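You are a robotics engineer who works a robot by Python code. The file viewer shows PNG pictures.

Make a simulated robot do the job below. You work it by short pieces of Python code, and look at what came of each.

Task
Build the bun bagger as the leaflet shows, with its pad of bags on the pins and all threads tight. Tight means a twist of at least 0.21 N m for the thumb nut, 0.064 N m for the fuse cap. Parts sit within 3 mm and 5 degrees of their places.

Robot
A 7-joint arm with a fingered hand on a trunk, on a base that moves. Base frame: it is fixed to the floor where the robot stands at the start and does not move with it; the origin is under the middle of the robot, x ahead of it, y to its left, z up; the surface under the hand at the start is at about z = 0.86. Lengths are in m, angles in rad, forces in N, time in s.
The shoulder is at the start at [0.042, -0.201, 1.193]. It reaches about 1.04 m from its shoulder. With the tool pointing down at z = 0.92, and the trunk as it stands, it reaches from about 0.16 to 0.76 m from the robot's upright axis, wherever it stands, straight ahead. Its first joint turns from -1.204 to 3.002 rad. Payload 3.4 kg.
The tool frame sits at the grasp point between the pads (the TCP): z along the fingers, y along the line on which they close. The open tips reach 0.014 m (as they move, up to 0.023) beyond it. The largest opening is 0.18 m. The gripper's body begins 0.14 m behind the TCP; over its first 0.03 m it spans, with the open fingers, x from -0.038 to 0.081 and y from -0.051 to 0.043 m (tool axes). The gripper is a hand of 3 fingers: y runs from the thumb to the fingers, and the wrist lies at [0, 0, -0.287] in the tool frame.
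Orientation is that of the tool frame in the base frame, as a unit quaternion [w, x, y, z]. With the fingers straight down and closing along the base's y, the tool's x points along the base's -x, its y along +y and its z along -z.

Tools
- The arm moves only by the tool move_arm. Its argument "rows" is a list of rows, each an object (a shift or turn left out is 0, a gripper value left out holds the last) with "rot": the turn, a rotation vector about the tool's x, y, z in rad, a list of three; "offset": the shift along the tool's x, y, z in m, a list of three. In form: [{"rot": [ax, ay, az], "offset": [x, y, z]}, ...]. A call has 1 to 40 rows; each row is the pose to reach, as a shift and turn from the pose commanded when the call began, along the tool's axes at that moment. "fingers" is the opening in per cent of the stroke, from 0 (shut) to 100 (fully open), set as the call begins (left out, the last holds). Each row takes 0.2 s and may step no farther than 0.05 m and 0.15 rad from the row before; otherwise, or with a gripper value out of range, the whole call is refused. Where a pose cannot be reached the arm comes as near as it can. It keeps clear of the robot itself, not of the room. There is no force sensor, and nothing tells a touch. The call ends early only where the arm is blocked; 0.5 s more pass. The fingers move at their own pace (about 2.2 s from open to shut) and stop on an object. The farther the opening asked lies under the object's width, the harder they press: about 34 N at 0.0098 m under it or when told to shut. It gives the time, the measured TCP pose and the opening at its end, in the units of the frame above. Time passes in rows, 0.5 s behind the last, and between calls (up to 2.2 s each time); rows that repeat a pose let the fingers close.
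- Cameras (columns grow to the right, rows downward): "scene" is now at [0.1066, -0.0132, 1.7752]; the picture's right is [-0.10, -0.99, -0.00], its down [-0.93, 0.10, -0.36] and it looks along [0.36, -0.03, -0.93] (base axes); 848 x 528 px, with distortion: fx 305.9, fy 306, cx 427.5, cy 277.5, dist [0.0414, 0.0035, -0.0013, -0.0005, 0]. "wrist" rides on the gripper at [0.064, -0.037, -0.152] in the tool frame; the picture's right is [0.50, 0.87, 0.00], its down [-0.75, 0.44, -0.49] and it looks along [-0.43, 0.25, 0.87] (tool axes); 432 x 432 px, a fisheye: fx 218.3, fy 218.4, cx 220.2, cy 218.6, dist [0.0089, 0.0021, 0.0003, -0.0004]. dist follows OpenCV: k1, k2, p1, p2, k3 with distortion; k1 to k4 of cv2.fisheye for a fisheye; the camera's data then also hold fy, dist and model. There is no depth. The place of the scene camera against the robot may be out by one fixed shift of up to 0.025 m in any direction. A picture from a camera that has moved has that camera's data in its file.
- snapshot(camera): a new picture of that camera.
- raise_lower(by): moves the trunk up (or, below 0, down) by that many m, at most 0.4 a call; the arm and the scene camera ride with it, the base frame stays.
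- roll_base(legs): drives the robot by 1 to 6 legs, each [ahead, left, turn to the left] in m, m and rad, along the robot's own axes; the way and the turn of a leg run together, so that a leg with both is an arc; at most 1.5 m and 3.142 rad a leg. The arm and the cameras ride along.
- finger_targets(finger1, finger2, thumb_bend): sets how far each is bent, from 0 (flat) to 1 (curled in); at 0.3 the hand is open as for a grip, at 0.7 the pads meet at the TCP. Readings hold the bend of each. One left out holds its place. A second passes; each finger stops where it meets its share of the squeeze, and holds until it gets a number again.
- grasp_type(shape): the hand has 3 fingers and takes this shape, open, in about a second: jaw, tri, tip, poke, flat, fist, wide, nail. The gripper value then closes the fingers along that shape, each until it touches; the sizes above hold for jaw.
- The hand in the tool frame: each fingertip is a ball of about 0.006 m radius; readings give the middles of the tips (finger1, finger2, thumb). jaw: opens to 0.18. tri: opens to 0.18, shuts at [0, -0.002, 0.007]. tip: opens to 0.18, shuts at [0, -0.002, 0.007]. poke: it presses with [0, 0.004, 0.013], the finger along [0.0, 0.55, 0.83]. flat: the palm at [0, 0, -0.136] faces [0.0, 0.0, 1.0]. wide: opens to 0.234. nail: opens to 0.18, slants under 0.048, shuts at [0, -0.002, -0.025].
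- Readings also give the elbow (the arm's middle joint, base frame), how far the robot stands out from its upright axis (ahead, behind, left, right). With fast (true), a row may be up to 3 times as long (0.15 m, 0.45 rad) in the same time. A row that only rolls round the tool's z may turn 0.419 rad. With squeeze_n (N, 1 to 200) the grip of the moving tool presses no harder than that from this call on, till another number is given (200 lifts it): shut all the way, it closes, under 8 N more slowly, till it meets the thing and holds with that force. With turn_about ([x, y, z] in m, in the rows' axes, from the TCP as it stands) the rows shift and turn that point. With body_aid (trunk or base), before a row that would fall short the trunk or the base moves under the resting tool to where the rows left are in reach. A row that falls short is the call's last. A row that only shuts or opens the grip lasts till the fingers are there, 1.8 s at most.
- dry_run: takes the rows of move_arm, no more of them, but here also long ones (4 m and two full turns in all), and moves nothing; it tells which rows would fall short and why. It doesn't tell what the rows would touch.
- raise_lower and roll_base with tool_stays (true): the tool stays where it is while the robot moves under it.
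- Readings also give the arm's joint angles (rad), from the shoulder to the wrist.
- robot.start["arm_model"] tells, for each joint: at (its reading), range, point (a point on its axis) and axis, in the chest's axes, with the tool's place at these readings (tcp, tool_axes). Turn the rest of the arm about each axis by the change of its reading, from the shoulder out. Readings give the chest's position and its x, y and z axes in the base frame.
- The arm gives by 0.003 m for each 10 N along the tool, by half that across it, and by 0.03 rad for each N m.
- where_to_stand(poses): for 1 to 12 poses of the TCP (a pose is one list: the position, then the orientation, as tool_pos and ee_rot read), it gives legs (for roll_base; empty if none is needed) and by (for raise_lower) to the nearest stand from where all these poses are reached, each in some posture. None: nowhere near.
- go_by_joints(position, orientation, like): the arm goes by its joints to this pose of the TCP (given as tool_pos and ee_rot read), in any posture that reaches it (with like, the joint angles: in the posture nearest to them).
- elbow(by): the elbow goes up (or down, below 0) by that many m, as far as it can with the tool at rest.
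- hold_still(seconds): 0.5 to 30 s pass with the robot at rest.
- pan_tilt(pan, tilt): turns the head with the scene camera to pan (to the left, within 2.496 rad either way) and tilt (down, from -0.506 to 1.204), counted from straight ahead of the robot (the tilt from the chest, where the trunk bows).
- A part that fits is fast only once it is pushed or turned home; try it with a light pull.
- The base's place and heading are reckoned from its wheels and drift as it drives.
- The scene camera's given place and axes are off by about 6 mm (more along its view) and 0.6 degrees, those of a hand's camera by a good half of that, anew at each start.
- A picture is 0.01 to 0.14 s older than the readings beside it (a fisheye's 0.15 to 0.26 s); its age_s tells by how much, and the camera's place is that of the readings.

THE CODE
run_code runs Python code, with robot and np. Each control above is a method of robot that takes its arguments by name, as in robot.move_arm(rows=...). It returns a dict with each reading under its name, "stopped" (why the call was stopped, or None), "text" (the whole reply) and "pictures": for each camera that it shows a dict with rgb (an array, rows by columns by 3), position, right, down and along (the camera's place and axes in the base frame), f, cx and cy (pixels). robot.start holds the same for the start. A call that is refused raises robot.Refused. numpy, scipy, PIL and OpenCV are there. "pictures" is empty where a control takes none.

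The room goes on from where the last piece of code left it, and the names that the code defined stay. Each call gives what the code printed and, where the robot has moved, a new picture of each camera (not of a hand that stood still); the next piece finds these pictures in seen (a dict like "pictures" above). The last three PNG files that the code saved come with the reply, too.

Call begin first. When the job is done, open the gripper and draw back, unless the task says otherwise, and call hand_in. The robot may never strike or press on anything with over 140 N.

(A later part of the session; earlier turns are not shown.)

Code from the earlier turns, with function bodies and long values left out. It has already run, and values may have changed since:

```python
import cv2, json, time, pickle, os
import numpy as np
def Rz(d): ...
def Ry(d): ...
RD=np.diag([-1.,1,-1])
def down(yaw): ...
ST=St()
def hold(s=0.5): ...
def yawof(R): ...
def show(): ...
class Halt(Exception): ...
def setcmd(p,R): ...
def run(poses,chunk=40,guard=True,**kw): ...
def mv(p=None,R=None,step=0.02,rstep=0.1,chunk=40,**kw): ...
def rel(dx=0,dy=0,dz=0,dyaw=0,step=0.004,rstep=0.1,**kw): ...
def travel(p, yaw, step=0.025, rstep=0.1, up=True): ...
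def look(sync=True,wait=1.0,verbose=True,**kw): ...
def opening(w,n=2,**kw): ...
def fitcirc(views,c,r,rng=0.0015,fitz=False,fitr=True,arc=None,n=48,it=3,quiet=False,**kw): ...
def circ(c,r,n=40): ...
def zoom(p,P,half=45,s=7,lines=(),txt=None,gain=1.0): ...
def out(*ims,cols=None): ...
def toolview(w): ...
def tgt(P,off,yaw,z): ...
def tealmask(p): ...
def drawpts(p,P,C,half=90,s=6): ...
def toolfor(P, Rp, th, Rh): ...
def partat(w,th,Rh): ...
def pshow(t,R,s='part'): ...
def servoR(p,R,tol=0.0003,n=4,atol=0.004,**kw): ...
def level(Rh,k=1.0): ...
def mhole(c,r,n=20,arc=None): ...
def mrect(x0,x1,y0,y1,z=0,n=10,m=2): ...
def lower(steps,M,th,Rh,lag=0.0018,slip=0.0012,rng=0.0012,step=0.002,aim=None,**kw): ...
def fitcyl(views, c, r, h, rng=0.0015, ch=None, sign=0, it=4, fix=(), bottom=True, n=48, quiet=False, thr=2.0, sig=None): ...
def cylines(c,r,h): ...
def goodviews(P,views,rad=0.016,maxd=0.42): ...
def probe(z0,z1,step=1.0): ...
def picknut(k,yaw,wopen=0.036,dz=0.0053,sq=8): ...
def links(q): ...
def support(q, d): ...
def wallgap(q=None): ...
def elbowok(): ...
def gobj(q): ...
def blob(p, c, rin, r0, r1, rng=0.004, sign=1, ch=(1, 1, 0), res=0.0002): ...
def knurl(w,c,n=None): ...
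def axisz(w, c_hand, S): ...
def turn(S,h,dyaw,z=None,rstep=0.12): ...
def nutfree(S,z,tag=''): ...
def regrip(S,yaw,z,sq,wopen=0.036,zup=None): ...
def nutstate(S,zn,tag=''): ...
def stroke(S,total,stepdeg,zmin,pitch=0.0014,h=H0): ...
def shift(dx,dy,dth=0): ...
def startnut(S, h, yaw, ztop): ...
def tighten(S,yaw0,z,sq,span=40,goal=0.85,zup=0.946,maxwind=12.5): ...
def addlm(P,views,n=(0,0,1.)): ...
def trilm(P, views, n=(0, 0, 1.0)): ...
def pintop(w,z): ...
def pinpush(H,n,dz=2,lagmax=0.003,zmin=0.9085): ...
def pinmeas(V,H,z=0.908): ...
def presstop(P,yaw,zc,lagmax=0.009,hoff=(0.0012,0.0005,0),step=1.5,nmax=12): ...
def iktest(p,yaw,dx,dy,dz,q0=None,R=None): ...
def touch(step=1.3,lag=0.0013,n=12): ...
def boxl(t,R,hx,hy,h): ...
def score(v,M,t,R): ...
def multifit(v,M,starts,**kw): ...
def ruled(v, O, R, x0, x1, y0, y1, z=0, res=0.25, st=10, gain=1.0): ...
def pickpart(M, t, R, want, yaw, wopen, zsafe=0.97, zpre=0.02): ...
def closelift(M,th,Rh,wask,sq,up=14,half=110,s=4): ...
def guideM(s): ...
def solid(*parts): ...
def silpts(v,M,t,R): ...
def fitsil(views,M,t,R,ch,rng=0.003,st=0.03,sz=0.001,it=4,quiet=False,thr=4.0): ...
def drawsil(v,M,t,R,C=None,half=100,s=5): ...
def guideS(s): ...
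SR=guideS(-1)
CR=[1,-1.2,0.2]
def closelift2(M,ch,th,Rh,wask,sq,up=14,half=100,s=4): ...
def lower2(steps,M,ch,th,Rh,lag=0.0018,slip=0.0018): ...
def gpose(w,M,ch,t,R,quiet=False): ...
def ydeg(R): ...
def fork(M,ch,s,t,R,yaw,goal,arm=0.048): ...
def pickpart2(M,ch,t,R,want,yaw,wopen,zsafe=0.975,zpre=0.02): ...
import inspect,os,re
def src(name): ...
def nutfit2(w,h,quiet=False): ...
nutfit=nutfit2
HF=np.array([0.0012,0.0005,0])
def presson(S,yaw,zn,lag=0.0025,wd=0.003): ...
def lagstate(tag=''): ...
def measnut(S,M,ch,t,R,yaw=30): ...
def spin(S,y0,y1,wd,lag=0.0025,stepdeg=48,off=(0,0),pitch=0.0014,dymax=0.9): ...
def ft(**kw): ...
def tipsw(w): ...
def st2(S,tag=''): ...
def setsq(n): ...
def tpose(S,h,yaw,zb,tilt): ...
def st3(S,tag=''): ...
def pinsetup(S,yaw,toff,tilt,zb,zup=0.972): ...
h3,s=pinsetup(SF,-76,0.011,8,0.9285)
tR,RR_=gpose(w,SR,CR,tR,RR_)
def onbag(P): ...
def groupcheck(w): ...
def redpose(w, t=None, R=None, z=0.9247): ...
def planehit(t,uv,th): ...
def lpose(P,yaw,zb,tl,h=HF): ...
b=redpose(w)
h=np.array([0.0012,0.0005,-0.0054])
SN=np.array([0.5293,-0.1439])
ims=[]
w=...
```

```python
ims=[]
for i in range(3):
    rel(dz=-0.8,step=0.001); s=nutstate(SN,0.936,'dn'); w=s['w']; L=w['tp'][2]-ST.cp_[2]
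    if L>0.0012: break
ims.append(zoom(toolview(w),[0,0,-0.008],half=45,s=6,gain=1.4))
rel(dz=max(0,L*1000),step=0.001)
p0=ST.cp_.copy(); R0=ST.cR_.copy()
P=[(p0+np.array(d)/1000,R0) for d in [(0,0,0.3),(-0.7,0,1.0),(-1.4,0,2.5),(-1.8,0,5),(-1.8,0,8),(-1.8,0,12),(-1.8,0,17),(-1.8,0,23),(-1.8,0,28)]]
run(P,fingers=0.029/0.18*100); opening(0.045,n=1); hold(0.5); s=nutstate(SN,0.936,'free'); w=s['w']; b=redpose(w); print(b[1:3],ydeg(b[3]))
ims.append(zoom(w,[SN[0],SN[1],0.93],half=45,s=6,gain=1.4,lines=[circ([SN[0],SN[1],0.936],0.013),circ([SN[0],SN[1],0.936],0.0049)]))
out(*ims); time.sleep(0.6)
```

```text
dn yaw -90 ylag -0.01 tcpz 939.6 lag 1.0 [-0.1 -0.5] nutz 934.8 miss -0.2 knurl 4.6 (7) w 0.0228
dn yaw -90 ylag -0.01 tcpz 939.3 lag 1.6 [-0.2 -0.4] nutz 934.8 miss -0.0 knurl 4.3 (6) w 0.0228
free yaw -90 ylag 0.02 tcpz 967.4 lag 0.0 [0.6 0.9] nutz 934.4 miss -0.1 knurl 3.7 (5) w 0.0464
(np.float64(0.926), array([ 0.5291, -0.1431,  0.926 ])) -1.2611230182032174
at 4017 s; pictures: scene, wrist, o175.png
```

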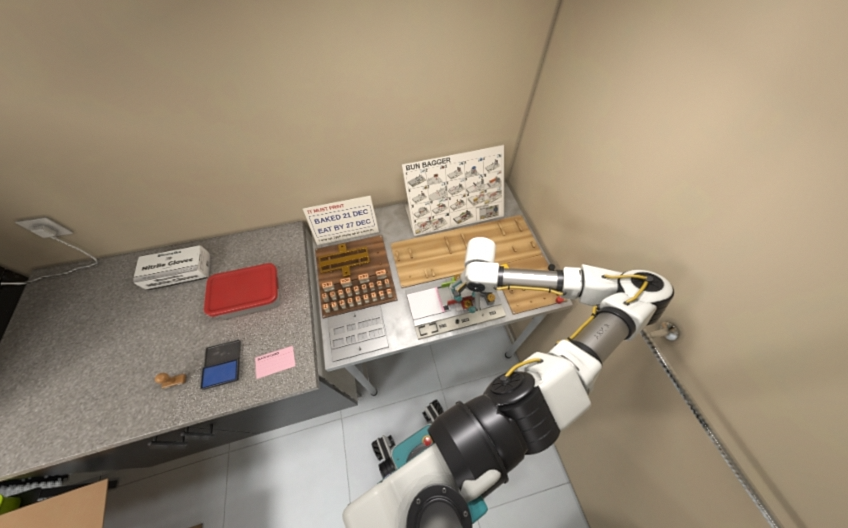

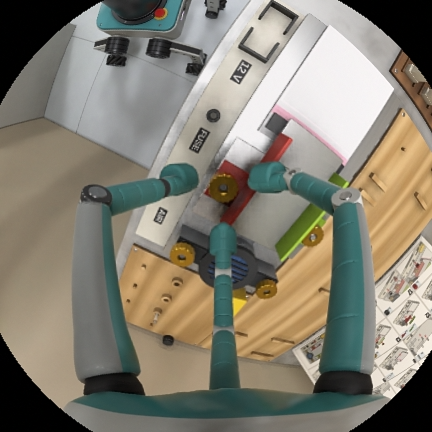

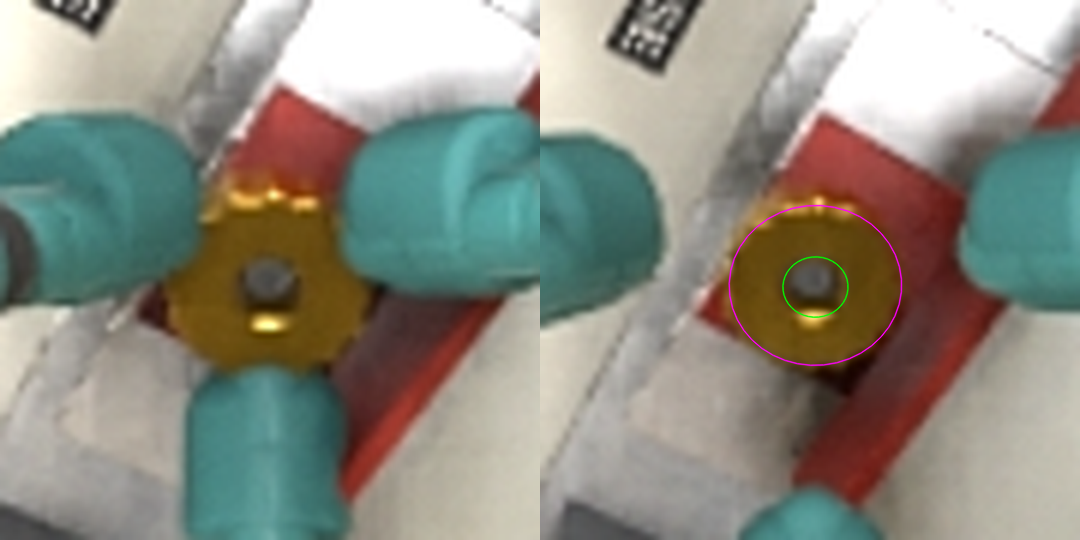

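```python
def rpose(w,zn,t=None,R=None,quiet=False):
    z=max(0.9182,zn-0.0124); t=np.array([0.529,-0.1436,z]) if t is None else np.r_[t[:2],z]; y=0 if R is None else ydeg(R)
    return fitsil(w,SR,t,Rz(y)@Ry((z-0.918)*300),CR,rng=0.003,st=0.004,sz=0.0005,quiet=quiet)
def spin2(S,y0,y1,wd,lag=0.003,stepdeg=45,off=(0,0),pitch=0.0009,ymax=4):
    global tR,RR_
    S2=np.array(S)+off; turn(S2,HF,y0-ST.yaw,rstep=0.145); w=presson(S2,y0,ST.zn,lag=lag,wd=wd); log=[]; ims=[]; ST.zn=w['tp'][2]-0.0135
    while ST.yaw>y1+1:
        a=min(stepdeg,ST.yaw-y1); turn(S2,HF,-a,z=ST.cp_[2]-pitch*a/360); w=look(sync=False,verbose=False,wait=0.6); d=(w['tp']-ST.cp_)*1000
        try: tR,RR_=rpose(w,ST.zn,tR,RR_,quiet=True)
        except Exception as e: pass
        log.append('%d: z %.1f d(%.1f %.1f %.1f) r%s g %.1f'%(ST.yaw,w['tp'][2]*1000,*d,(np.linalg.norm(ST.tips[:,:2],axis=1)*1000).round().astype(int),ydeg(RR_))); ims.append(zoom(toolview(w),[0,0,-0.016],half=60,s=3,gain=1.3))
        if abs(ydeg(RR_))>ymax or np.linalg.norm(d[:2])>4.5: break
    print('\n'.join(log)); rel(dz=20,step=0.004); opening(0.045,n=1); hold(0.5); return ims
def measred(yaw=60):
    global tR,RR_
    w=look(verbose=False); mv([SN[0],SN[1],0.968],step=0.005); turn(SN,HF,yaw-ST.yaw,rstep=0.145)
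    s=nutstate(SN,ST.zn,'nut'); tR,RR_=rpose(s['w'],ST.zn,tR,RR_); return s
ST.zn=0.9355; tR,RR_=rpose(w,ST.zn); s=measred(); show()
ims=spin2(SN,125,-180,0.006); s=measred()
out(*ims,cols=4); time.sleep(0.6)
```

```text
sil [ 530.2  -143.64  922.87] yaw -1.12 lean [ 1.52 -0.04] n 51 med 0.12 sd [0.22 0.2  0.14] [0.14 0.13 0.4 ]
nut yaw 60 ylag 0.34 tcpz 967.9 lag -0.1 [-0.9 -1.6] nutz 936.8 miss 0.1 knurl -11.1 (5) w 0.0464
sil [ 530.41 -142.72  922.83] yaw -0.91 lean [1.41 0.05] n 69 med 0.22 sd [0.22 0.19 0.12] [0.09 0.16 0.36]
p [ 527.5 -147.1  968.4] yaw 60.3 z [-0.001 -0.003 -1.   ] w 0.0464 q [ 0.54  1.5  -0.85  2.33  1.31 -1.4  -1.52] elb [ 0.281 -0.409  1.332] trunk [-0.468, 0.074] t 4023.7
servo 2 err [ 0.36  0.33 -0.08] ang [ 0.6 -6.1 -4.6] n 14
(z,lag,n) [(950.3, 0.2, 12), (949.9, 1.0, 12), (949.7, 1.9, 12), (949.7, 3.2, 12)] [[8.8, 4.5, 7.3], [-7.8, 3.5, 6.3], [-0.4, -9.3, 6.7]]
80: z 950.1 d(0.4 -0.2 3.7) r[9 9 9] g -1.1
35: z 950.5 d(-0.1 0.2 4.2) r[10  9  9] g -0.5
-10: z 948.9 d(0.3 1.6 2.6) r[7 6 6] g -1.4
-55: z 949.4 d(0.8 1.7 3.2) r[8 7 7] g -1.0
-100: z 948.9 d(0.5 1.1 2.9) r[5 5 7] g -1.1
-145: z 949.5 d(1.6 1.0 3.6) r[8 8 7] g -1.3
-180: z 950.1 d(0.1 0.6 4.3) r[ 9 11 11] g -21.9
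nut yaw 60 ylag -0.35 tcpz 968.9 lag 0.9 [-0.8  0.7] nutz 934.7 miss -0.2 knurl 11.1 (4) w 0.0428
sil [ 530.08 -144.64  923.1 ] yaw -21.95 lean [ 1.65 -0.56] n 76 med 0.22 sd [0.22 0.21 0.1 ] [0.1  0.16 0.38]
at 4069 s; pictures: scene, wrist, o176.png
```

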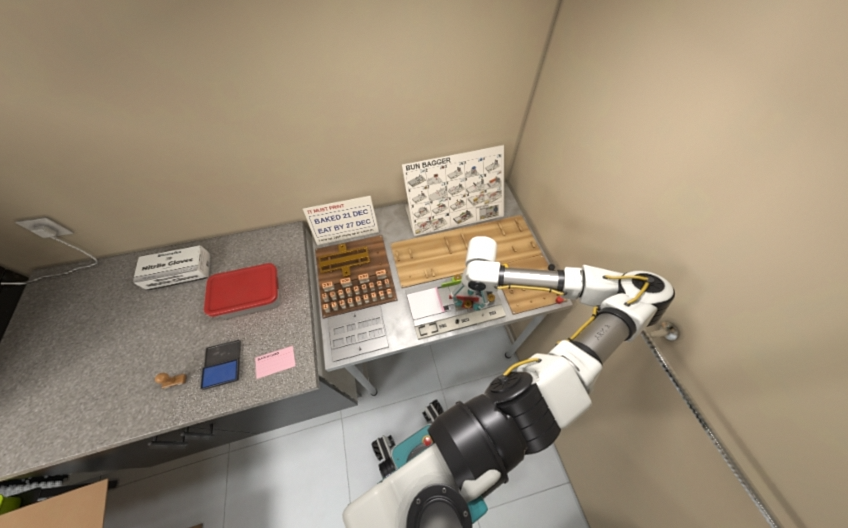

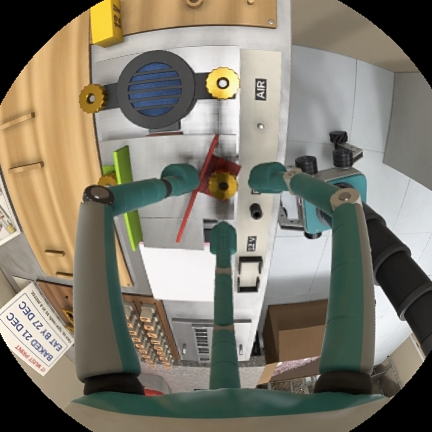

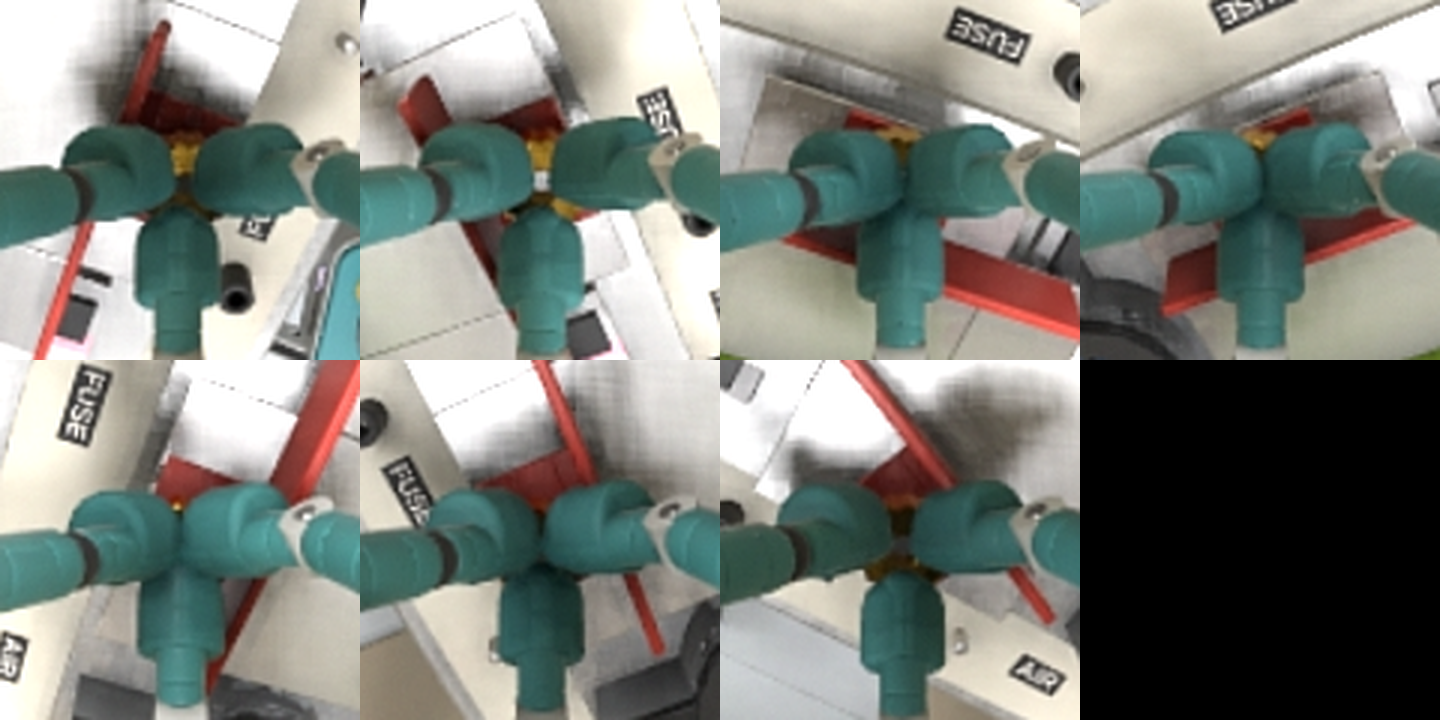

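```python
def pushred(goal,arm=0.040,zw=None):
    global tR,RR_
    a=np.radians(ydeg(RR_)); sgn=1 if goal>ydeg(RR_) else -1; y=tR[1]+sgn*arm
    xf=tR[0]+(0.023-(y-tR[1])*np.sin(a))/np.cos(a); z=tR[2]+0.022-0.005+0.007
    mv([ST.cp_[0],ST.cp_[1],0.972],step=0.008); opening(0.0,n=1,squeeze_n=8); travel([xf+0.025,y,0.972],90); w=look(verbose=False)
    mv([xf+0.025,y,z],90,step=0.004); log=[]; st=4
    for k in range(16):
        w=look(sync=False,verbose=False,wait=0.6); tR,RR_=rpose(w,tR[2]+0.0124,tR,RR_,quiet=True); e=(goal-ydeg(RR_))*sgn; d=(w['tp']-ST.cp_)*1000; log.append((round(float(w['tp'][0]*1000),1),round(float(ydeg(RR_)),1),round(float(d[0]),1)))
        if e<0.4 or d[0]>2.5: break
        rel(dx=-min(3,max(0.6,np.radians(e)*arm*1000*0.7)),step=0.001)
    print(log); rel(dx=4); mv([ST.cp_[0],ST.cp_[1],0.972],step=0.006); w=look(verbose=False); tR,RR_=rpose(w,tR[2]+0.0124,tR,RR_); return w
w=pushred(2.0)
out(drawsil(w,SR,tR,RR_,half=90,s=5)); time.sleep(0.5)
```

```text
[(596.1, -22.4, 0.1), (593.6, -22.4, 0.6), (590.7, -22.4, 0.7), (587.4, -22.4, 0.4), (584.3, -19.5, 0.3), (581.7, -16.7, 0.7), (579.5, -14.8, 1.5), (575.3, -10.7, 0.3), (572.6, -8.9, 0.6), (569.5, -5.7, 0.5), (565.9, -2.4, -0.1), (564.5, 0.0, 0.6), (564.0, 0.4, 1.1), (563.2, 1.2, 1.2), (562.5, 2.6, 1.0)]
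sil [ 528.2  -143.13  921.56] yaw 2.99 lean [ 1.11 -0.02] n 28 med 0.21 sd [0.22 0.21 0.4 ] [0.23 0.14 0.48]
at 4101 s; pictures: scene, wrist, o177.png
```

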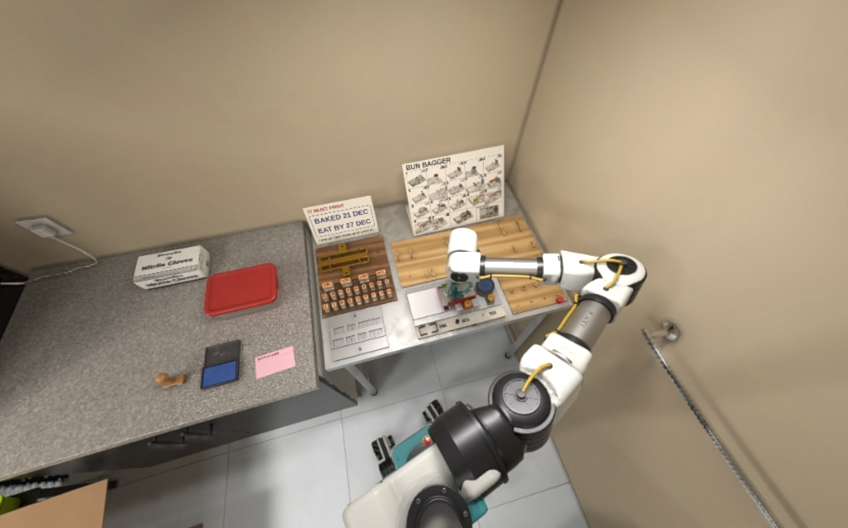

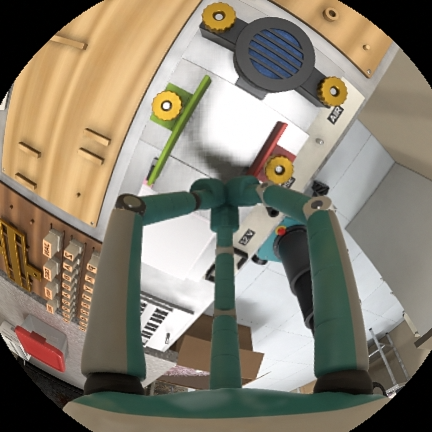

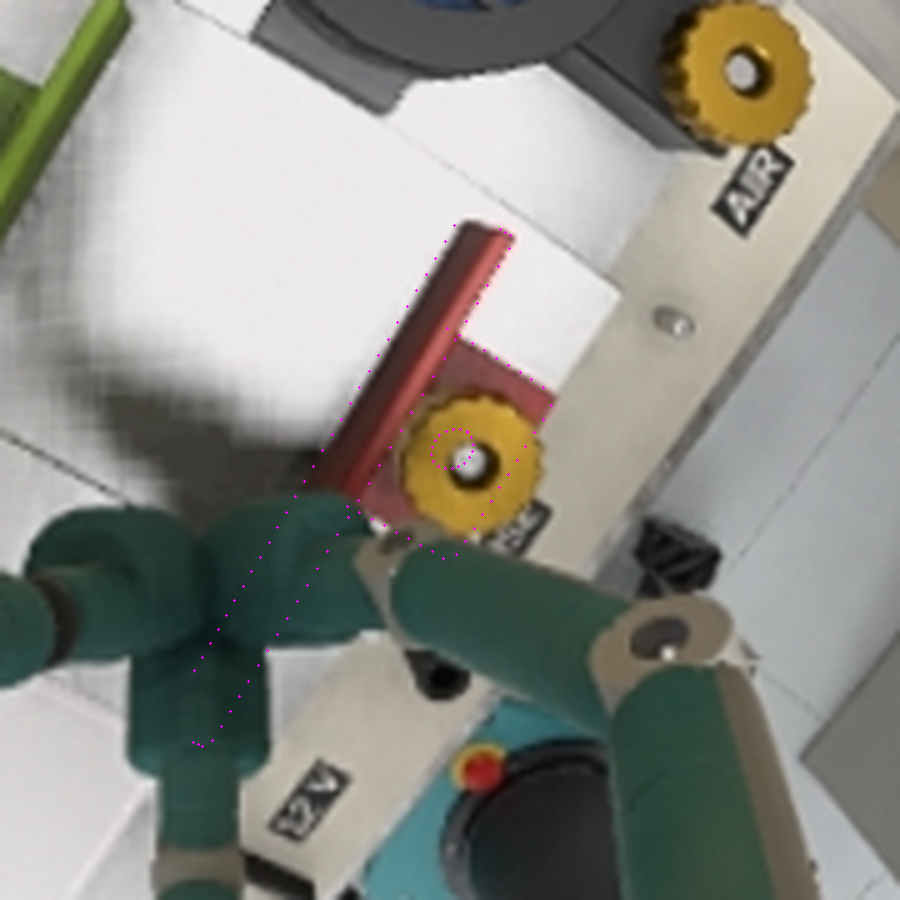

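```python
ST.zn=0.9362
mv([SN[0],SN[1],0.972],step=0.008); opening(0.038,n=1,squeeze_n=10); turn(SN,HF,130-ST.yaw,rstep=0.145); hold(0.5)
toff=0.005; h4=HF+[-toff,0.001,0]
B1o,B2o=0.603,0.640
ft(finger1=B1o,finger2=B2o,thumb_bend=0.475); hold(0.8)
w=servoR(tgt(SN,h4,130,0.963),down(130),tol=0.0005,n=2,atol=0.03); print((tipsw(w)*1000).round(1).tolist())
for z in (0.952,0.945,0.940):
    mv([ST.cp_[0],ST.cp_[1],z],step=0.003); s=st2(SN,'down')
    if np.abs(s['d']).max()>2.2: raise Halt('lag')
ST.d0=s['d'].copy(); ST.wp=(s['ph']+s['y'])%22.5; ST.turned=0
ft(finger1=0.68,finger2=0.72); s=st3(SN,'closed'); ims=[zoom(s['t'],[0,0,-0.004],half=60,s=3,gain=1.3)]
for k in range(7):
    turn(SN,h4,-10 if k<6 else -16); s=st3(SN); ims.append(zoom(s['t'],[0,0,-0.004],half=60,s=3,gain=1.3))
    tR,RR_=rpose(s['w'],ST.zn,tR,RR_,quiet=True); print('      guide %.1f'%ydeg(RR_))
    if ydeg(RR_)<-6: break
out(*ims,cols=4); time.sleep(0.6)
```

```text
servo 2 err [-0.7   0.42  0.82] ang [-0.9  1.5  2.9] n 19
[[533.7, -168.9, 956.2], [510.4, -133.3, 954.2], [572.2, -103.9, 955.3]]
down yaw 130 yl 0.01 z 952.1 d(-0.8 0.6 0.1) n13 ph 7.9 world 2.7 (6) c [-4.2  2.4] tips [[25.0, 14.4], [-17.2, 9.5], [-0.2, -56.8]]
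down yaw 130 yl -0.00 z 945.1 d(0.2 0.4 0.1) n13 ph 8.2 world 3.0 (6) c [-3.5  3. ] tips [[25.0, 14.4], [-17.2, 9.5], [-0.2, -56.8]]
down yaw 130 yl -0.03 z 940.0 d(0.1 0.2 -0.0) n13 ph 8.7 world 3.5 (6) c [-3.2  3. ] tips [[25.0, 14.4], [-17.2, 9.5], [-0.2, -56.8]]
closed yaw 130 yl -0.05 z 939.6 d(-1.1 0.5 -0.4) n13 ph 8.8 world 3.6 (6) c [-4.1  1.9] tips [[19.8, 11.0], [-13.3, 7.2], [-0.2, -56.8]]
      F [5. 3.] T 0.02 turned -0.1 ballz [931.  931.9] alpha [ 5. 11.] [0.62, 0.66, 0.47]
 yaw 120 yl 0.14 z 939.6 d(-0.8 0.0 -0.4) n13 ph -4.9 world 2.7 (5) c [-4.6  1.6] tips [[20.6, 11.2], [-11.9, 7.9], [-0.2, -56.8]]
      F [1. 4.] T 0.02 turned 0.7 ballz [929.4 931.9] alpha [6. 6.] [0.62, 0.66, 0.47]
      guide 2.2
 yaw 110 yl -0.16 z 939.5 d(-1.2 -0.0 -0.5) n21 ph -0.1 world 19.7 (6) c [-4.3  0.9] tips [[20.8, 10.9], [-11.1, 8.4], [-0.2, -56.8]]
      F [1. 6.] T 0.03 turned 6.3 ballz [929.7 931.8] alpha [6. 3.] [0.62, 0.67, 0.47]
      guide 2.2
 yaw 100 yl -0.01 z 940.2 d(-1.5 0.1 0.2) n21 ph 3.6 world 13.5 (7) c [-3.9  0.6] tips [[19.3, 10.2], [-11.4, 8.4], [-0.2, -56.8]]
      F [1. 8.] T 0.03 turned 12.4 ballz [930.1 932.9] alpha [7. 2.] [0.62, 0.67, 0.47]
      guide 2.4
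 yaw 90 yl 0.01 z 940.6 d(-1.8 0.4 0.6) n9 ph 4.6 world 4.6 (7) c [-4.4 -0.1] tips [[19.3, 10.2], [-10.7, 8.1], [-0.2, -56.8]]
      F [1. 9.] T 0.04 turned 21.4 ballz [930.5 933.9] alpha [9. 1.] [0.62, 0.67, 0.47]
      guide 2.4
 yaw 80 yl 0.18 z 940.4 d(-1.1 0.7 0.4) n4 ph 4.9 world 17.6 (8) c [-4.8  0.1] tips [[19.3, 10.2], [-11.5, 9.4], [-0.2, -56.8]]
      F [1. 6.] T 0.03 turned 30.9 ballz [930.4 932.7] alpha [7. 1.] [0.62, 0.67, 0.47]
      guide 2.3
 yaw 70 yl 0.10 z 941.1 d(-2.3 0.7 1.1) n4 ph 8.9 world 11.5 (7) c [-4.  -0.7] tips [[19.3, 10.2], [-11.3, 9.1], [-0.2, -56.8]]
      F [-2. 12.] T 0.05 turned 37.0 ballz [931.  934.3] alpha [ 9. -3.] [0.63, 0.67, 0.47]
      guide 2.3
 yaw 54 yl 0.13 z 941.3 d(-1.5 1.3 1.3) n11 ph 7.3 world 16.4 (3) c [-5.1 -1.4] tips [[19.4, 10.3], [-11.2, 8.6], [-0.2, -56.8]]
      F [-0.  9.] T 0.04 turned 32.1 ballz [932.3 933.8] alpha [ 8. -0.] [0.63, 0.67, 0.47]
      guide 2.7
at 4131 s; pictures: scene, wrist, o178.png
```

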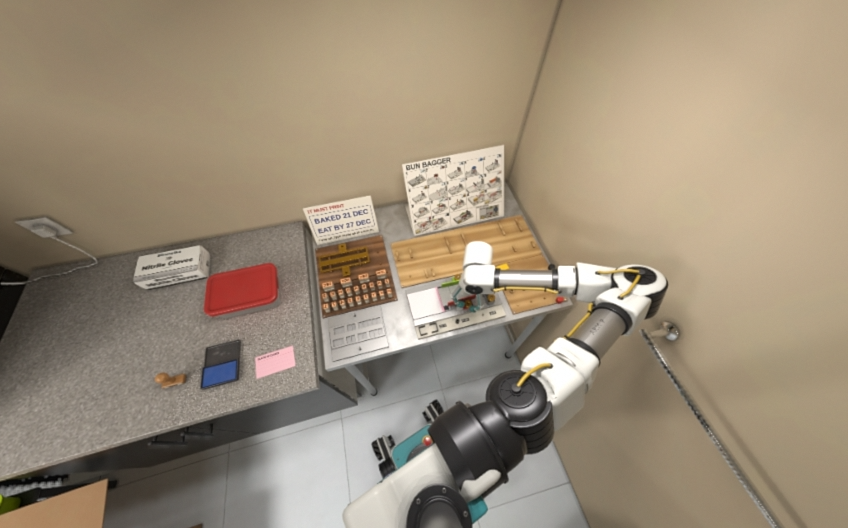

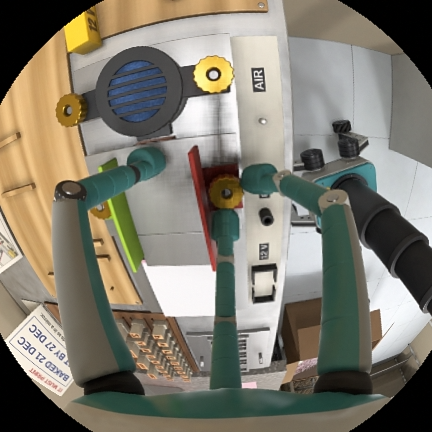

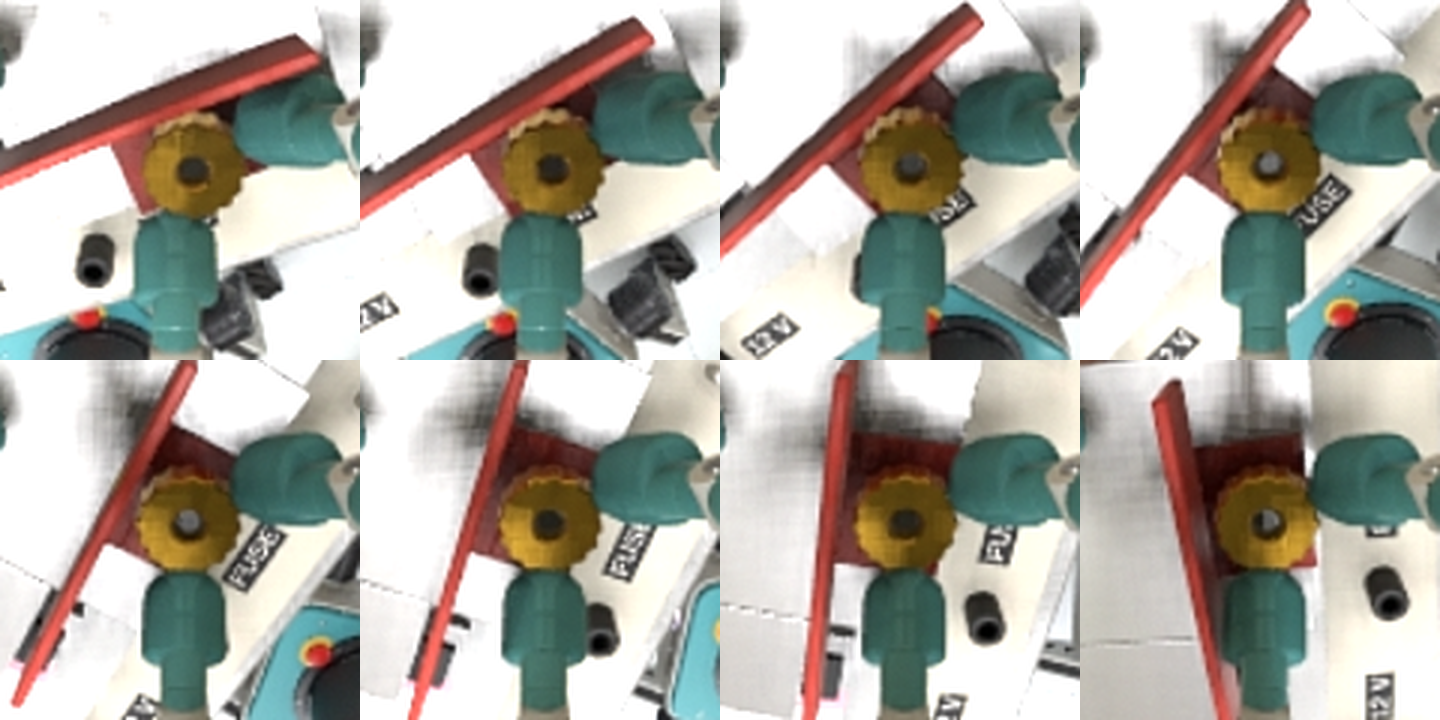

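```python
ft(finger1=0.59,finger2=0.645)
h4=HF+[-0.0075,0.0012,0]; ZT=0.9392
def rimstrokes(n,sq=16,y0=133,y1=58,dz=0.00022):
    global ZT,tR,RR_
    setsq(sq); ims=[]
    for k in range(n):
        turn(SN,h4,108-ST.yaw,z=ZT,rstep=0.145); s=nutstate(SN,ST.zn,quiet=True); w=s['w']; d=(w['tp']-ST.cp_)*1000
        if np.abs(d).max()>3.5: print('lag',d); break
        if w['nl']>=8: setcmd(ST.cp_+(w['tp']-ST.cp_)*0.7,ST.cR_)
        tR,RR_=rpose(w,ST.zn,tR,RR_,quiet=True); print('nutz %.1f ph %.1f guide %.1f'%(s['z']*1000,(s['ph']+yawof(w['tR']))%22.5,ydeg(RR_)),(tR*1000).round(1),'d',d.round(1),w['nl'])
        if abs(ydeg(RR_))>4.5: break
        turn(SN,h4,y0-ST.yaw,z=ZT,rstep=0.145); ft(finger1=0.68,finger2=0.74); ZT=max(0.9338,ZT-dz); ST.zn=max(0.9308,ST.zn-dz)
        turn(SN,h4,y1-ST.yaw,z=ZT,rstep=0.145); tp=ST.tips.copy(); print('   end tips',(tp[:2]*1000).round(1).tolist())
        ft(finger1=0.59,finger2=0.648)
    return w
w=rimstrokes(8)
out(zoom(w,[SN[0],SN[1],0.93],half=60,s=6,gain=1.3)); time.sleep(0.5)
```

```text
nutz 937.3 ph 16.7 guide 2.1 [ 528.3 -143.1  922.7] d [-0.1  0.8  0.3] 21
   end tips [[21.8, 11.2, 10.7], [-8.8, 3.9, 4.5]]
nutz 936.5 ph 16.4 guide 2.1 [ 528.3 -143.3  922.6] d [-0.4 -0.   0.5] 22
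   end tips [[20.5, 11.7, 9.5], [-8.6, 6.0, 5.4]]
nutz 936.3 ph 3.1 guide 1.9 [ 528.2 -143.5  922.9] d [-0.5  0.2  0.2] 21
   end tips [[21.7, 11.5, 10.0], [-8.9, 5.2, 4.1]]
nutz 936.3 ph 5.1 guide 1.9 [ 528.2 -143.2  922.7] d [-0.5  0.6 -0.1] 23
   end tips [[21.8, 10.8, 10.0], [-10.1, 4.7, 6.0]]
nutz 937.5 ph 22.4 guide 1.8 [ 528.1 -143.3  922. ] d [0.3 0.1 0.4] 23
   end tips [[22.0, 11.1, 9.5], [-10.0, 6.4, 5.8]]
nutz 936.8 ph 21.4 guide 1.6 [ 528.1 -143.1  921.9] d [-0.1 -0.  -0.4] 21
   end tips [[22.0, 10.8, 10.1], [-8.8, 6.1, 4.6]]
nutz 937.0 ph 21.2 guide 0.9 [ 528.3 -143.3  921.5] d [ 0.3 -0.8 -0.2] 21
   end tips [[23.0, 11.6, 10.8], [-8.1, 6.6, 5.2]]
nutz 935.4 ph 7.3 guide 0.6 [ 528.  -143.3  921.2] d [-0.3 -0.2  0.8] 22
   end tips [[21.4, 11.3, 9.8], [-7.9, 6.8, 3.3]]
at 4203 s; pictures: scene, wrist, o179.png
```

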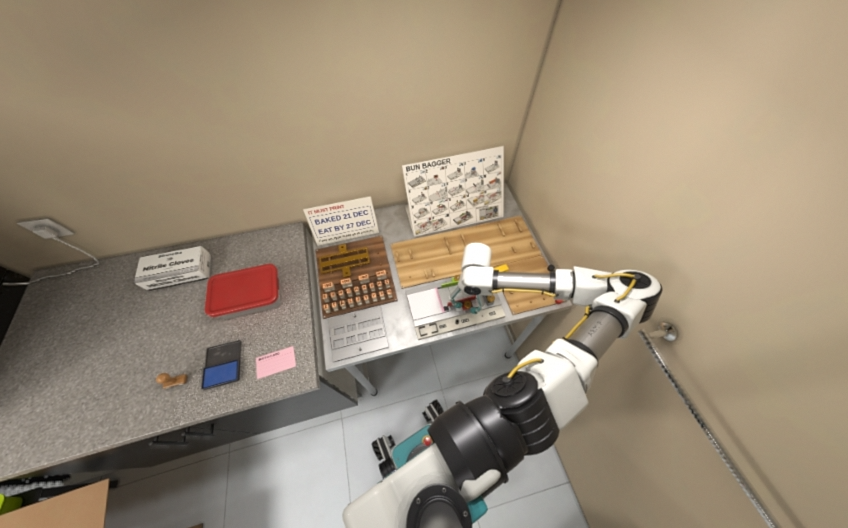

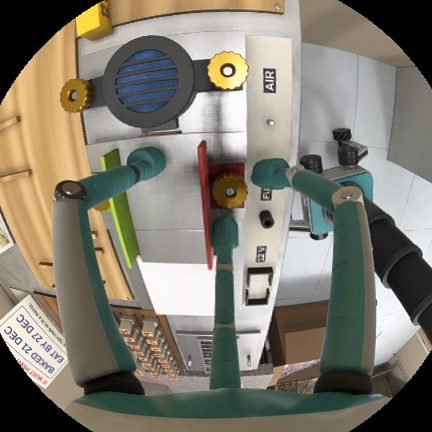

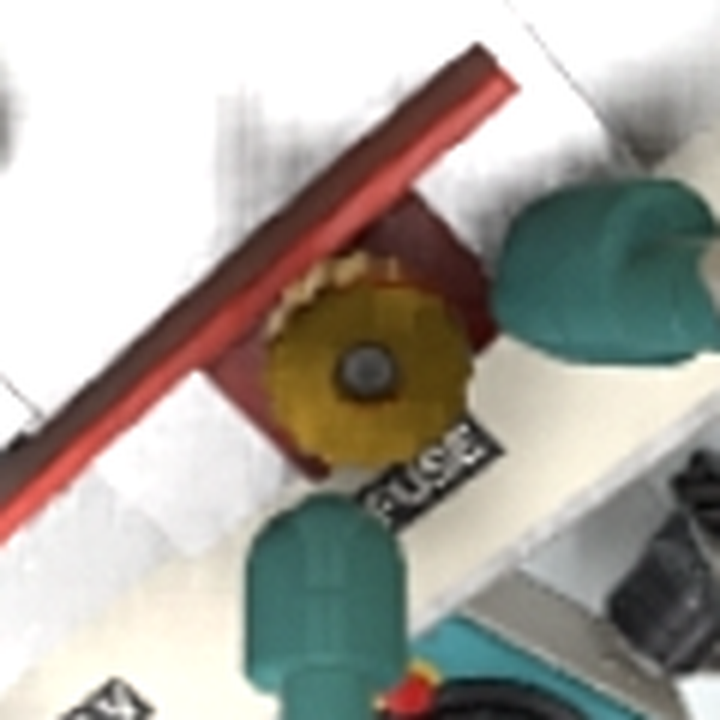

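```python
w=rimstrokes(8,dz=0.00019); print(ST.zn, ZT)
out(zoom(w,[SN[0],SN[1],0.93],half=60,s=6,gain=1.3)); time.sleep(0.5)
```

```text
nutz 936.1 ph 19.5 guide 0.4 [ 528.1 -143.5  921.3] d [-0.   1.  -0.2] 20
   end tips [[22.6, 10.6, 10.3], [-9.4, 6.0, 3.9]]
nutz 935.0 ph 3.0 guide 0.2 [ 528.1 -143.5  921.2] d [ 0.7 -0.1  0.3] 21
   end tips [[22.5, 9.6, 10.2], [-9.5, 5.4, 4.5]]
nutz 932.9 ph 13.3 guide -0.1 [ 527.9 -143.3  920.7] d [ 0.3 -0.2  0.8] 23
   end tips [[22.3, 9.2, 10.5], [-7.4, 6.3, 4.9]]
nutz 932.7 ph 4.1 guide -0.1 [ 528.1 -143.3  920.6] d [-0.2 -0.8 -1. ] 21
   end tips [[22.2, 11.1, 9.6], [-8.9, 6.2, 4.7]]
nutz 933.5 ph 9.9 guide -0.3 [ 527.9 -143.4  920.5] d [-0.1  0.5 -0.1] 21
   end tips [[22.5, 11.3, 9.7], [-9.3, 4.7, 5.1]]
nutz 932.9 ph 12.2 guide -0.6 [ 528.  -143.3  920.4] d [ 0.   0.2 -0.3] 20
   end tips [[20.8, 11.6, 11.4], [-9.0, 6.6, 4.9]]
nutz 931.8 ph 17.9 guide -0.8 [ 527.9 -143.1  919.9] d [0.4 0.1 0. ] 21
   end tips [[20.5, 11.7, 9.8], [-7.7, 5.4, 4.3]]
nutz 931.6 ph 1.7 guide -0.8 [ 528.  -143.2  920.2] d [ 0.2  0.  -0.1] 19
   end tips [[21.5, 10.4, 10.2], [-8.6, 6.4, 4.3]]
0.9329199999999999 0.9359199999999999
at 4273 s; pictures: scene, wrist, o180.png
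```

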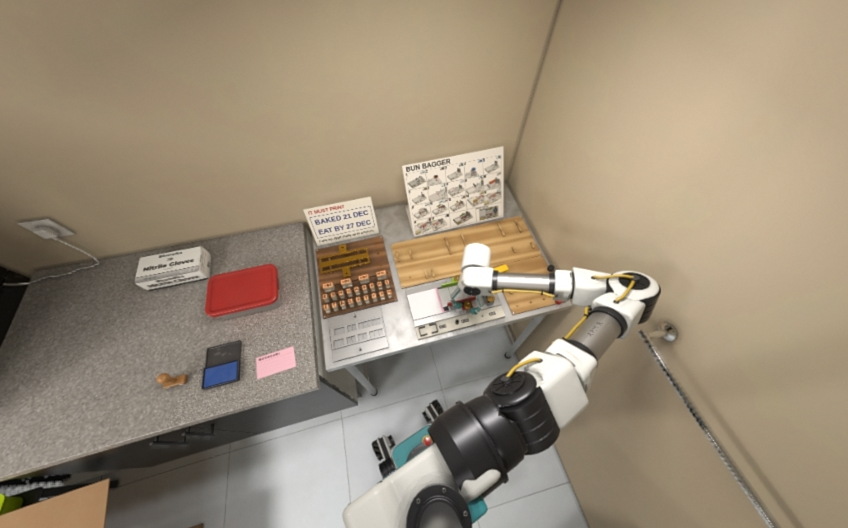

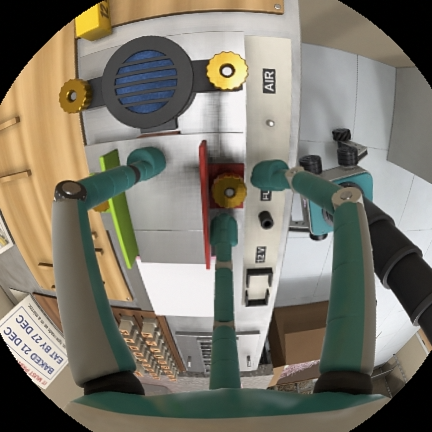

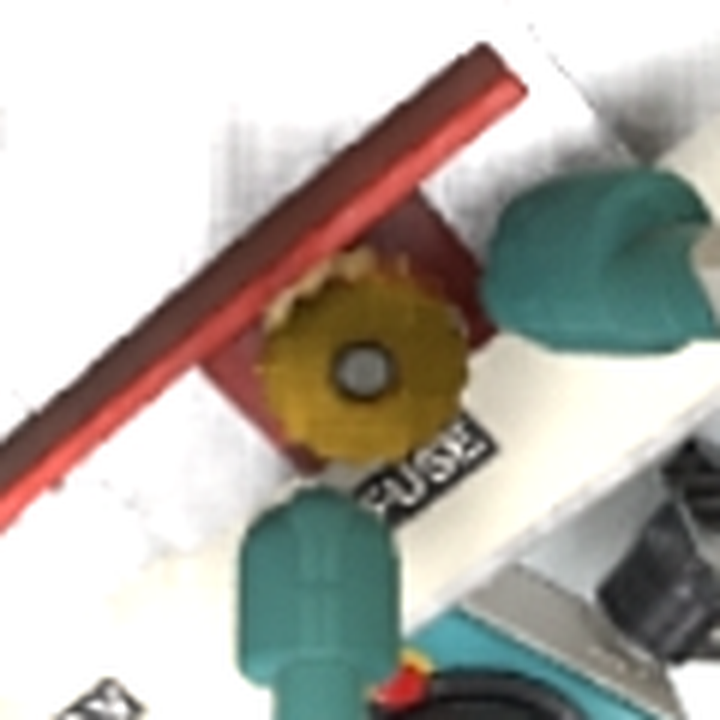

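```python
w=look(verbose=False); mv([ST.cp_[0],ST.cp_[1],0.972],step=0.006); tR[2]=0.9200
w=pushred(1.6)
mv([SN[0],SN[1],0.972],step=0.008); opening(0.038,n=1,squeeze_n=10); turn(SN,HF,108-ST.yaw,rstep=0.145); hold(0.5)
ft(finger1=0.59,finger2=0.648,thumb_bend=0.475); hold(0.8)
w=servoR(tgt(SN,h4,108,0.960),down(108),tol=0.0005,n=2,atol=0.03); tR,RR_=rpose(w,0.9325,tR,RR_); s=nutstate(SN,0.9325,'nut')
for z in (0.950,0.942,0.9356):
    mv([ST.cp_[0],ST.cp_[1],z],step=0.003); s=st2(SN,'down')
    if np.abs(s['d']).max()>2.2: raise Halt('lag')
ZT=0.9356; ST.zn=0.9325
w=rimstrokes(4,dz=0.00022); print(ST.zn,ZT)
```

```text
[(576.8, -0.8, 0.2), (576.1, -0.7, 0.7), (574.4, -1.0, 0.2), (573.7, -1.1, 0.7), (572.1, -0.9, 0.5), (570.6, -0.8, 0.1), (569.3, -0.8, 0.0), (568.6, -1.0, 0.5), (567.1, -0.8, 0.2), (565.2, -0.8, -0.4), (565.3, -0.8, 0.8), (563.5, -0.7, 0.2), (563.5, -0.8, 1.4), (561.4, -0.1, 0.4), (561.1, 0.3, 0.9), (560.9, 0.8, 1.4)]
sil [ 527.79 -143.25  918.25] yaw 0.99 lean [ 0.07 -0.02] n 39 med 0.15 sd [0.21 0.2  0.28] [0.19 0.12 0.43]
servo 2 err [-0.45 -0.17 -0.32] ang [-3.8 -2.   2.9] n 26
sil [ 527.87 -143.57  919.98] yaw 1.31 lean [ 0.69 -0.  ] n 65 med 0.25 sd [0.23 0.2  0.13] [0.12 0.14 0.39]
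nut yaw 108 ylag 0.00 tcpz 960.2 lag -0.1 [-0.1 -0. ] nutz 933.7 miss 1.2 knurl -5.1 (5) w 0.0635
down yaw 108 yl -0.01 z 950.6 d(0.3 0.6 0.6) n26 ph -4.9 world 12.9 (6) c [-7.3  3.3] tips [[27.9, 14.3], [-17.2, 9.8], [0.0, -58.3]]
down yaw 108 yl 0.03 z 942.7 d(1.6 0.4 0.7) n26 ph -5.0 world 12.9 (7) c [-6.7  4.1] tips [[27.9, 14.3], [-17.2, 9.8], [0.0, -58.3]]
down yaw 108 yl -0.00 z 936.1 d(0.7 0.1 0.5) n22 ph -4.6 world 13.2 (8) c [-6.4  3.1] tips [[27.9, 14.3], [-17.2, 9.8], [0.0, -58.3]]
nutz 933.0 ph 13.6 guide 1.3 [ 527.8 -143.1  919.3] d [ 0.3  0.3 -0.1] 20
   end tips [[21.6, 9.8, 9.9], [-7.3, 5.7, 5.2]]
nutz 932.3 ph 1.1 guide 1.2 [ 527.7 -143.   919.4] d [ 0.1  0.1 -0.7] 20
   end tips [[22.5, 11.5, 10.1], [-8.0, 7.0, 4.5]]
nutz 933.7 ph 6.3 guide 1.2 [ 527.7 -143.2  918.8] d [-0.4  0.4  1.1] 17
   end tips [[23.4, 8.6, 9.7], [-7.9, 7.4, 4.7]]
nutz 932.7 ph 21.4 guide 1.1 [ 527.8 -143.   918.9] d [ 0.6 -0.   0.3] 20
   end tips [[22.0, 10.1, 9.8], [-9.8, 7.3, 4.6]]
0.93162 0.93472
at 4361 s; pictures: scene, wrist
```

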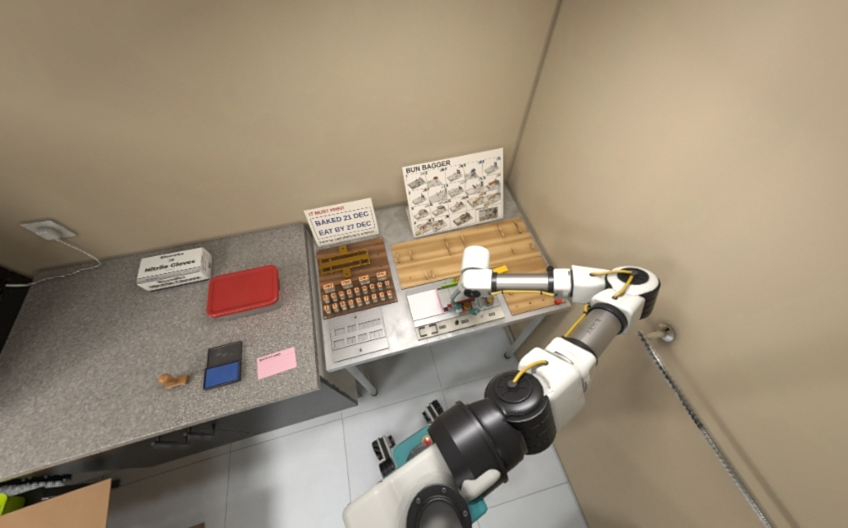

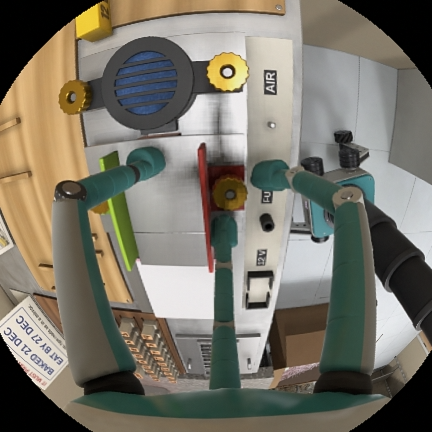

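```python
def latdef():
    o=[]
    for i,th in ((0,150),(1,30)):
        p=RD@ST.tips[i]; o.append(float(p[:2]@[-np.sin(np.radians(th)),np.cos(np.radians(th))])*1000)
    return np.round(o,1)
def rimstrokes2(n,sq=16,y0=133,dz=0.0002,lim=4.3):
    global ZT,tR,RR_
    setsq(sq)
    for k in range(n):
        turn(SN,h4,108-ST.yaw,z=ZT,rstep=0.145); s=nutstate(SN,ST.zn,quiet=True); w=s['w']; d=(w['tp']-ST.cp_)*1000
        if np.abs(d).max()>3.5: print('lag',d); break
        if w['nl']>=8: setcmd(ST.cp_+(w['tp']-ST.cp_)*0.7,ST.cR_)
        tR,RR_=rpose(w,ST.zn,tR,RR_,quiet=True); print('nutz %.1f ph %.1f guide %.1f'%(s['z']*1000,(s['ph']+yawof(w['tR']))%22.5,ydeg(RR_)),(tR*1000).round(1),'d',d.round(1),w['nl'])
        if abs(ydeg(RR_))>4.5: break
        turn(SN,h4,y0-ST.yaw,z=ZT,rstep=0.145); ft(finger1=0.68,finger2=0.74); ZT=max(0.9340,ZT-dz); ST.zn=max(0.9308,ST.zn-dz); L=[]; stall=False
        for j in range(3):
            turn(SN,h4,-25,z=ZT,rstep=0.145); L.append(latdef().tolist())
            if np.mean(L[-1])>lim: stall=True; break
        print('   lateral',L); ft(finger1=0.59,finger2=0.648)
        if stall: return w,True
    return w,False
w,stall=rimstrokes2(8); print(stall,ST.zn,ZT)
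```

```text
nutz 933.0 ph 6.7 guide 1.0 [ 527.6 -142.9  918.6] d [-0.1  0.2 -0.1] 19
   lateral [[2.8, 1.5], [4.1, 1.8], [4.1, 3.0]]
nutz 932.2 ph 16.1 guide 0.8 [ 527.6 -143.2  918.4] d [ 0.3 -0.3  0.4] 21
   lateral [[2.5, 0.8], [4.9, 1.4], [3.6, 4.5]]
nutz 933.5 ph 9.6 guide 0.7 [ 527.4 -143.1  918.3] d [-0.4  0.4 -0.8] 18
   lateral [[5.0, 2.0], [4.4, 6.4]]
True 0.9310200000000001 0.9341200000000001
at 4391 s; pictures: scene, wrist
```

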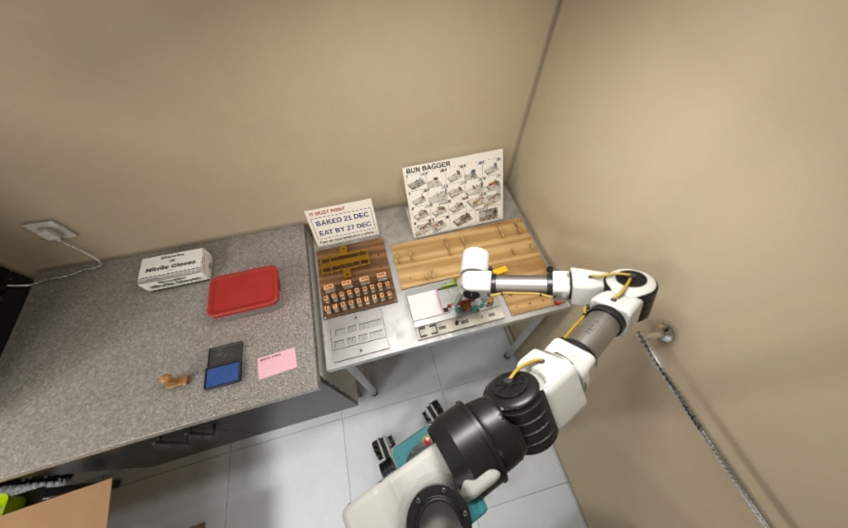

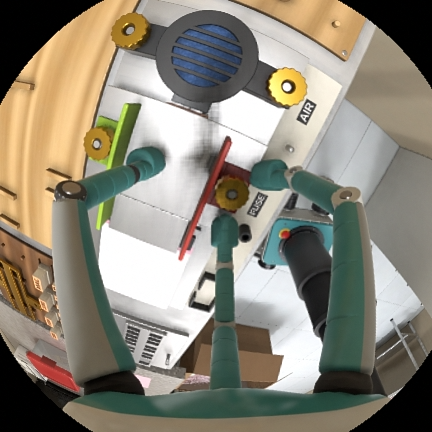

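```python
ST.zn=0.931
def pinwheel(S,yaw,ymin,toff=0.011,tilt=8,zb=0.9283,sqs=(16,25,34),extra=3,setup=True):
    global h3
    if setup: h3,s=pinsetup(S,yaw,toff,tilt,zb)
    ims=[]; fol=0; ex=0; y=yaw
    def go(sq): 
        mv(*tpose(S,h3+[-0.001*ex,0.00018*sq+0.0003*ex,0],y,zb-0.00004*sq-0.0003*ex,tilt),step=0.002); ST.yaw=y; s=st3(S,'sq%d ex%d'%(sq,ex)); ims.append(zoom(s['t'],[-0.008,0,-0.004],half=40,s=4,gain=1.3)); return s
    for sq in sqs:
        setsq(sq); ft(finger1=0.69,finger2=0.78); hold(0.3); s=go(sq)
        while ST.turned-fol>3 and y>ymin:
            a=min(8,ST.turned-fol+1); y-=a; fol+=a; s=go(sq)
        if y<=ymin: break
    while ex<extra and y>ymin and max(s['al'])<46:
        ex+=1; y-=2; fol+=2; s=go(sq)
        while ST.turned-fol>3 and y>ymin:
            a=min(6,ST.turned-fol); y-=a; fol+=a; s=go(sq)
    T=s['T']; mv(*tpose(S,h3+[-0.0007*ex,0.0025,0],y,zb-0.001,tilt),step=0.002); ft(finger1=0.565,finger2=0.655); s=st3(S,'open')
    return ims,T,ST.turned
import io,contextlib
def brief(f,*a,**k):
    b=io.StringIO()
    try:
        with contextlib.redirect_stdout(b): r=f(*a,**k)
    finally:
        L=b.getvalue().split('\n'); print('\n'.join(re.sub(r' c \[.*| ph \S+','',l)+(' '+re.sub(r' \[0\.\d+, .*','',L[i+1].strip()) if i+1<len(L) and L[i+1].startswith('      F') else '') for i,l in enumerate(L) if not l.startswith('      F')))
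    return r
ims,T,tn=brief(pinwheel,SN,125,66)
out(*ims[-12:],cols=6); time.sleep(0.5)
```

```text
servo 1 err [-0.25  0.1   0.2 ] ang [-5.7 -0.6 -0.1] n 14
[[526.6, -168.9, 952.9], [511.3, -129.4, 948.3], [565.4, -107.0, 949.4]]
down yaw 125 yl 0.01 z 946.5 d(-1.0 -0.3 0.7) n13 world 9.0 (8)
down yaw 125 yl -0.00 z 939.2 d(-0.3 -0.1 0.3) n12 world 9.6 (9)
down yaw 125 yl 0.00 z 935.1 d(0.7 -0.2 1.2) n11 world 8.8 (10)

Traceback (most recent call last):
  File "code258", line 27, in <module>
    ims,T,tn=brief(pinwheel,SN,125,66)
             ~~~~~^^^^^^^^^^^^^^^^^^^^
  File "code258", line 23, in brief
    with contextlib.redirect_stdout(b): r=f(*a,**k)
                                          ~^^^^^^^^
  File "code258", line 9, in pinwheel
    setsq(sq); ft(finger1=0.69,finger2=0.78); hold(0.3); s=go(sq)
                                              ~~~~^^^^^
Refused: 0.3 is not a number from 0.5 to 30
at 4408 s; pictures: scene, wrist
```

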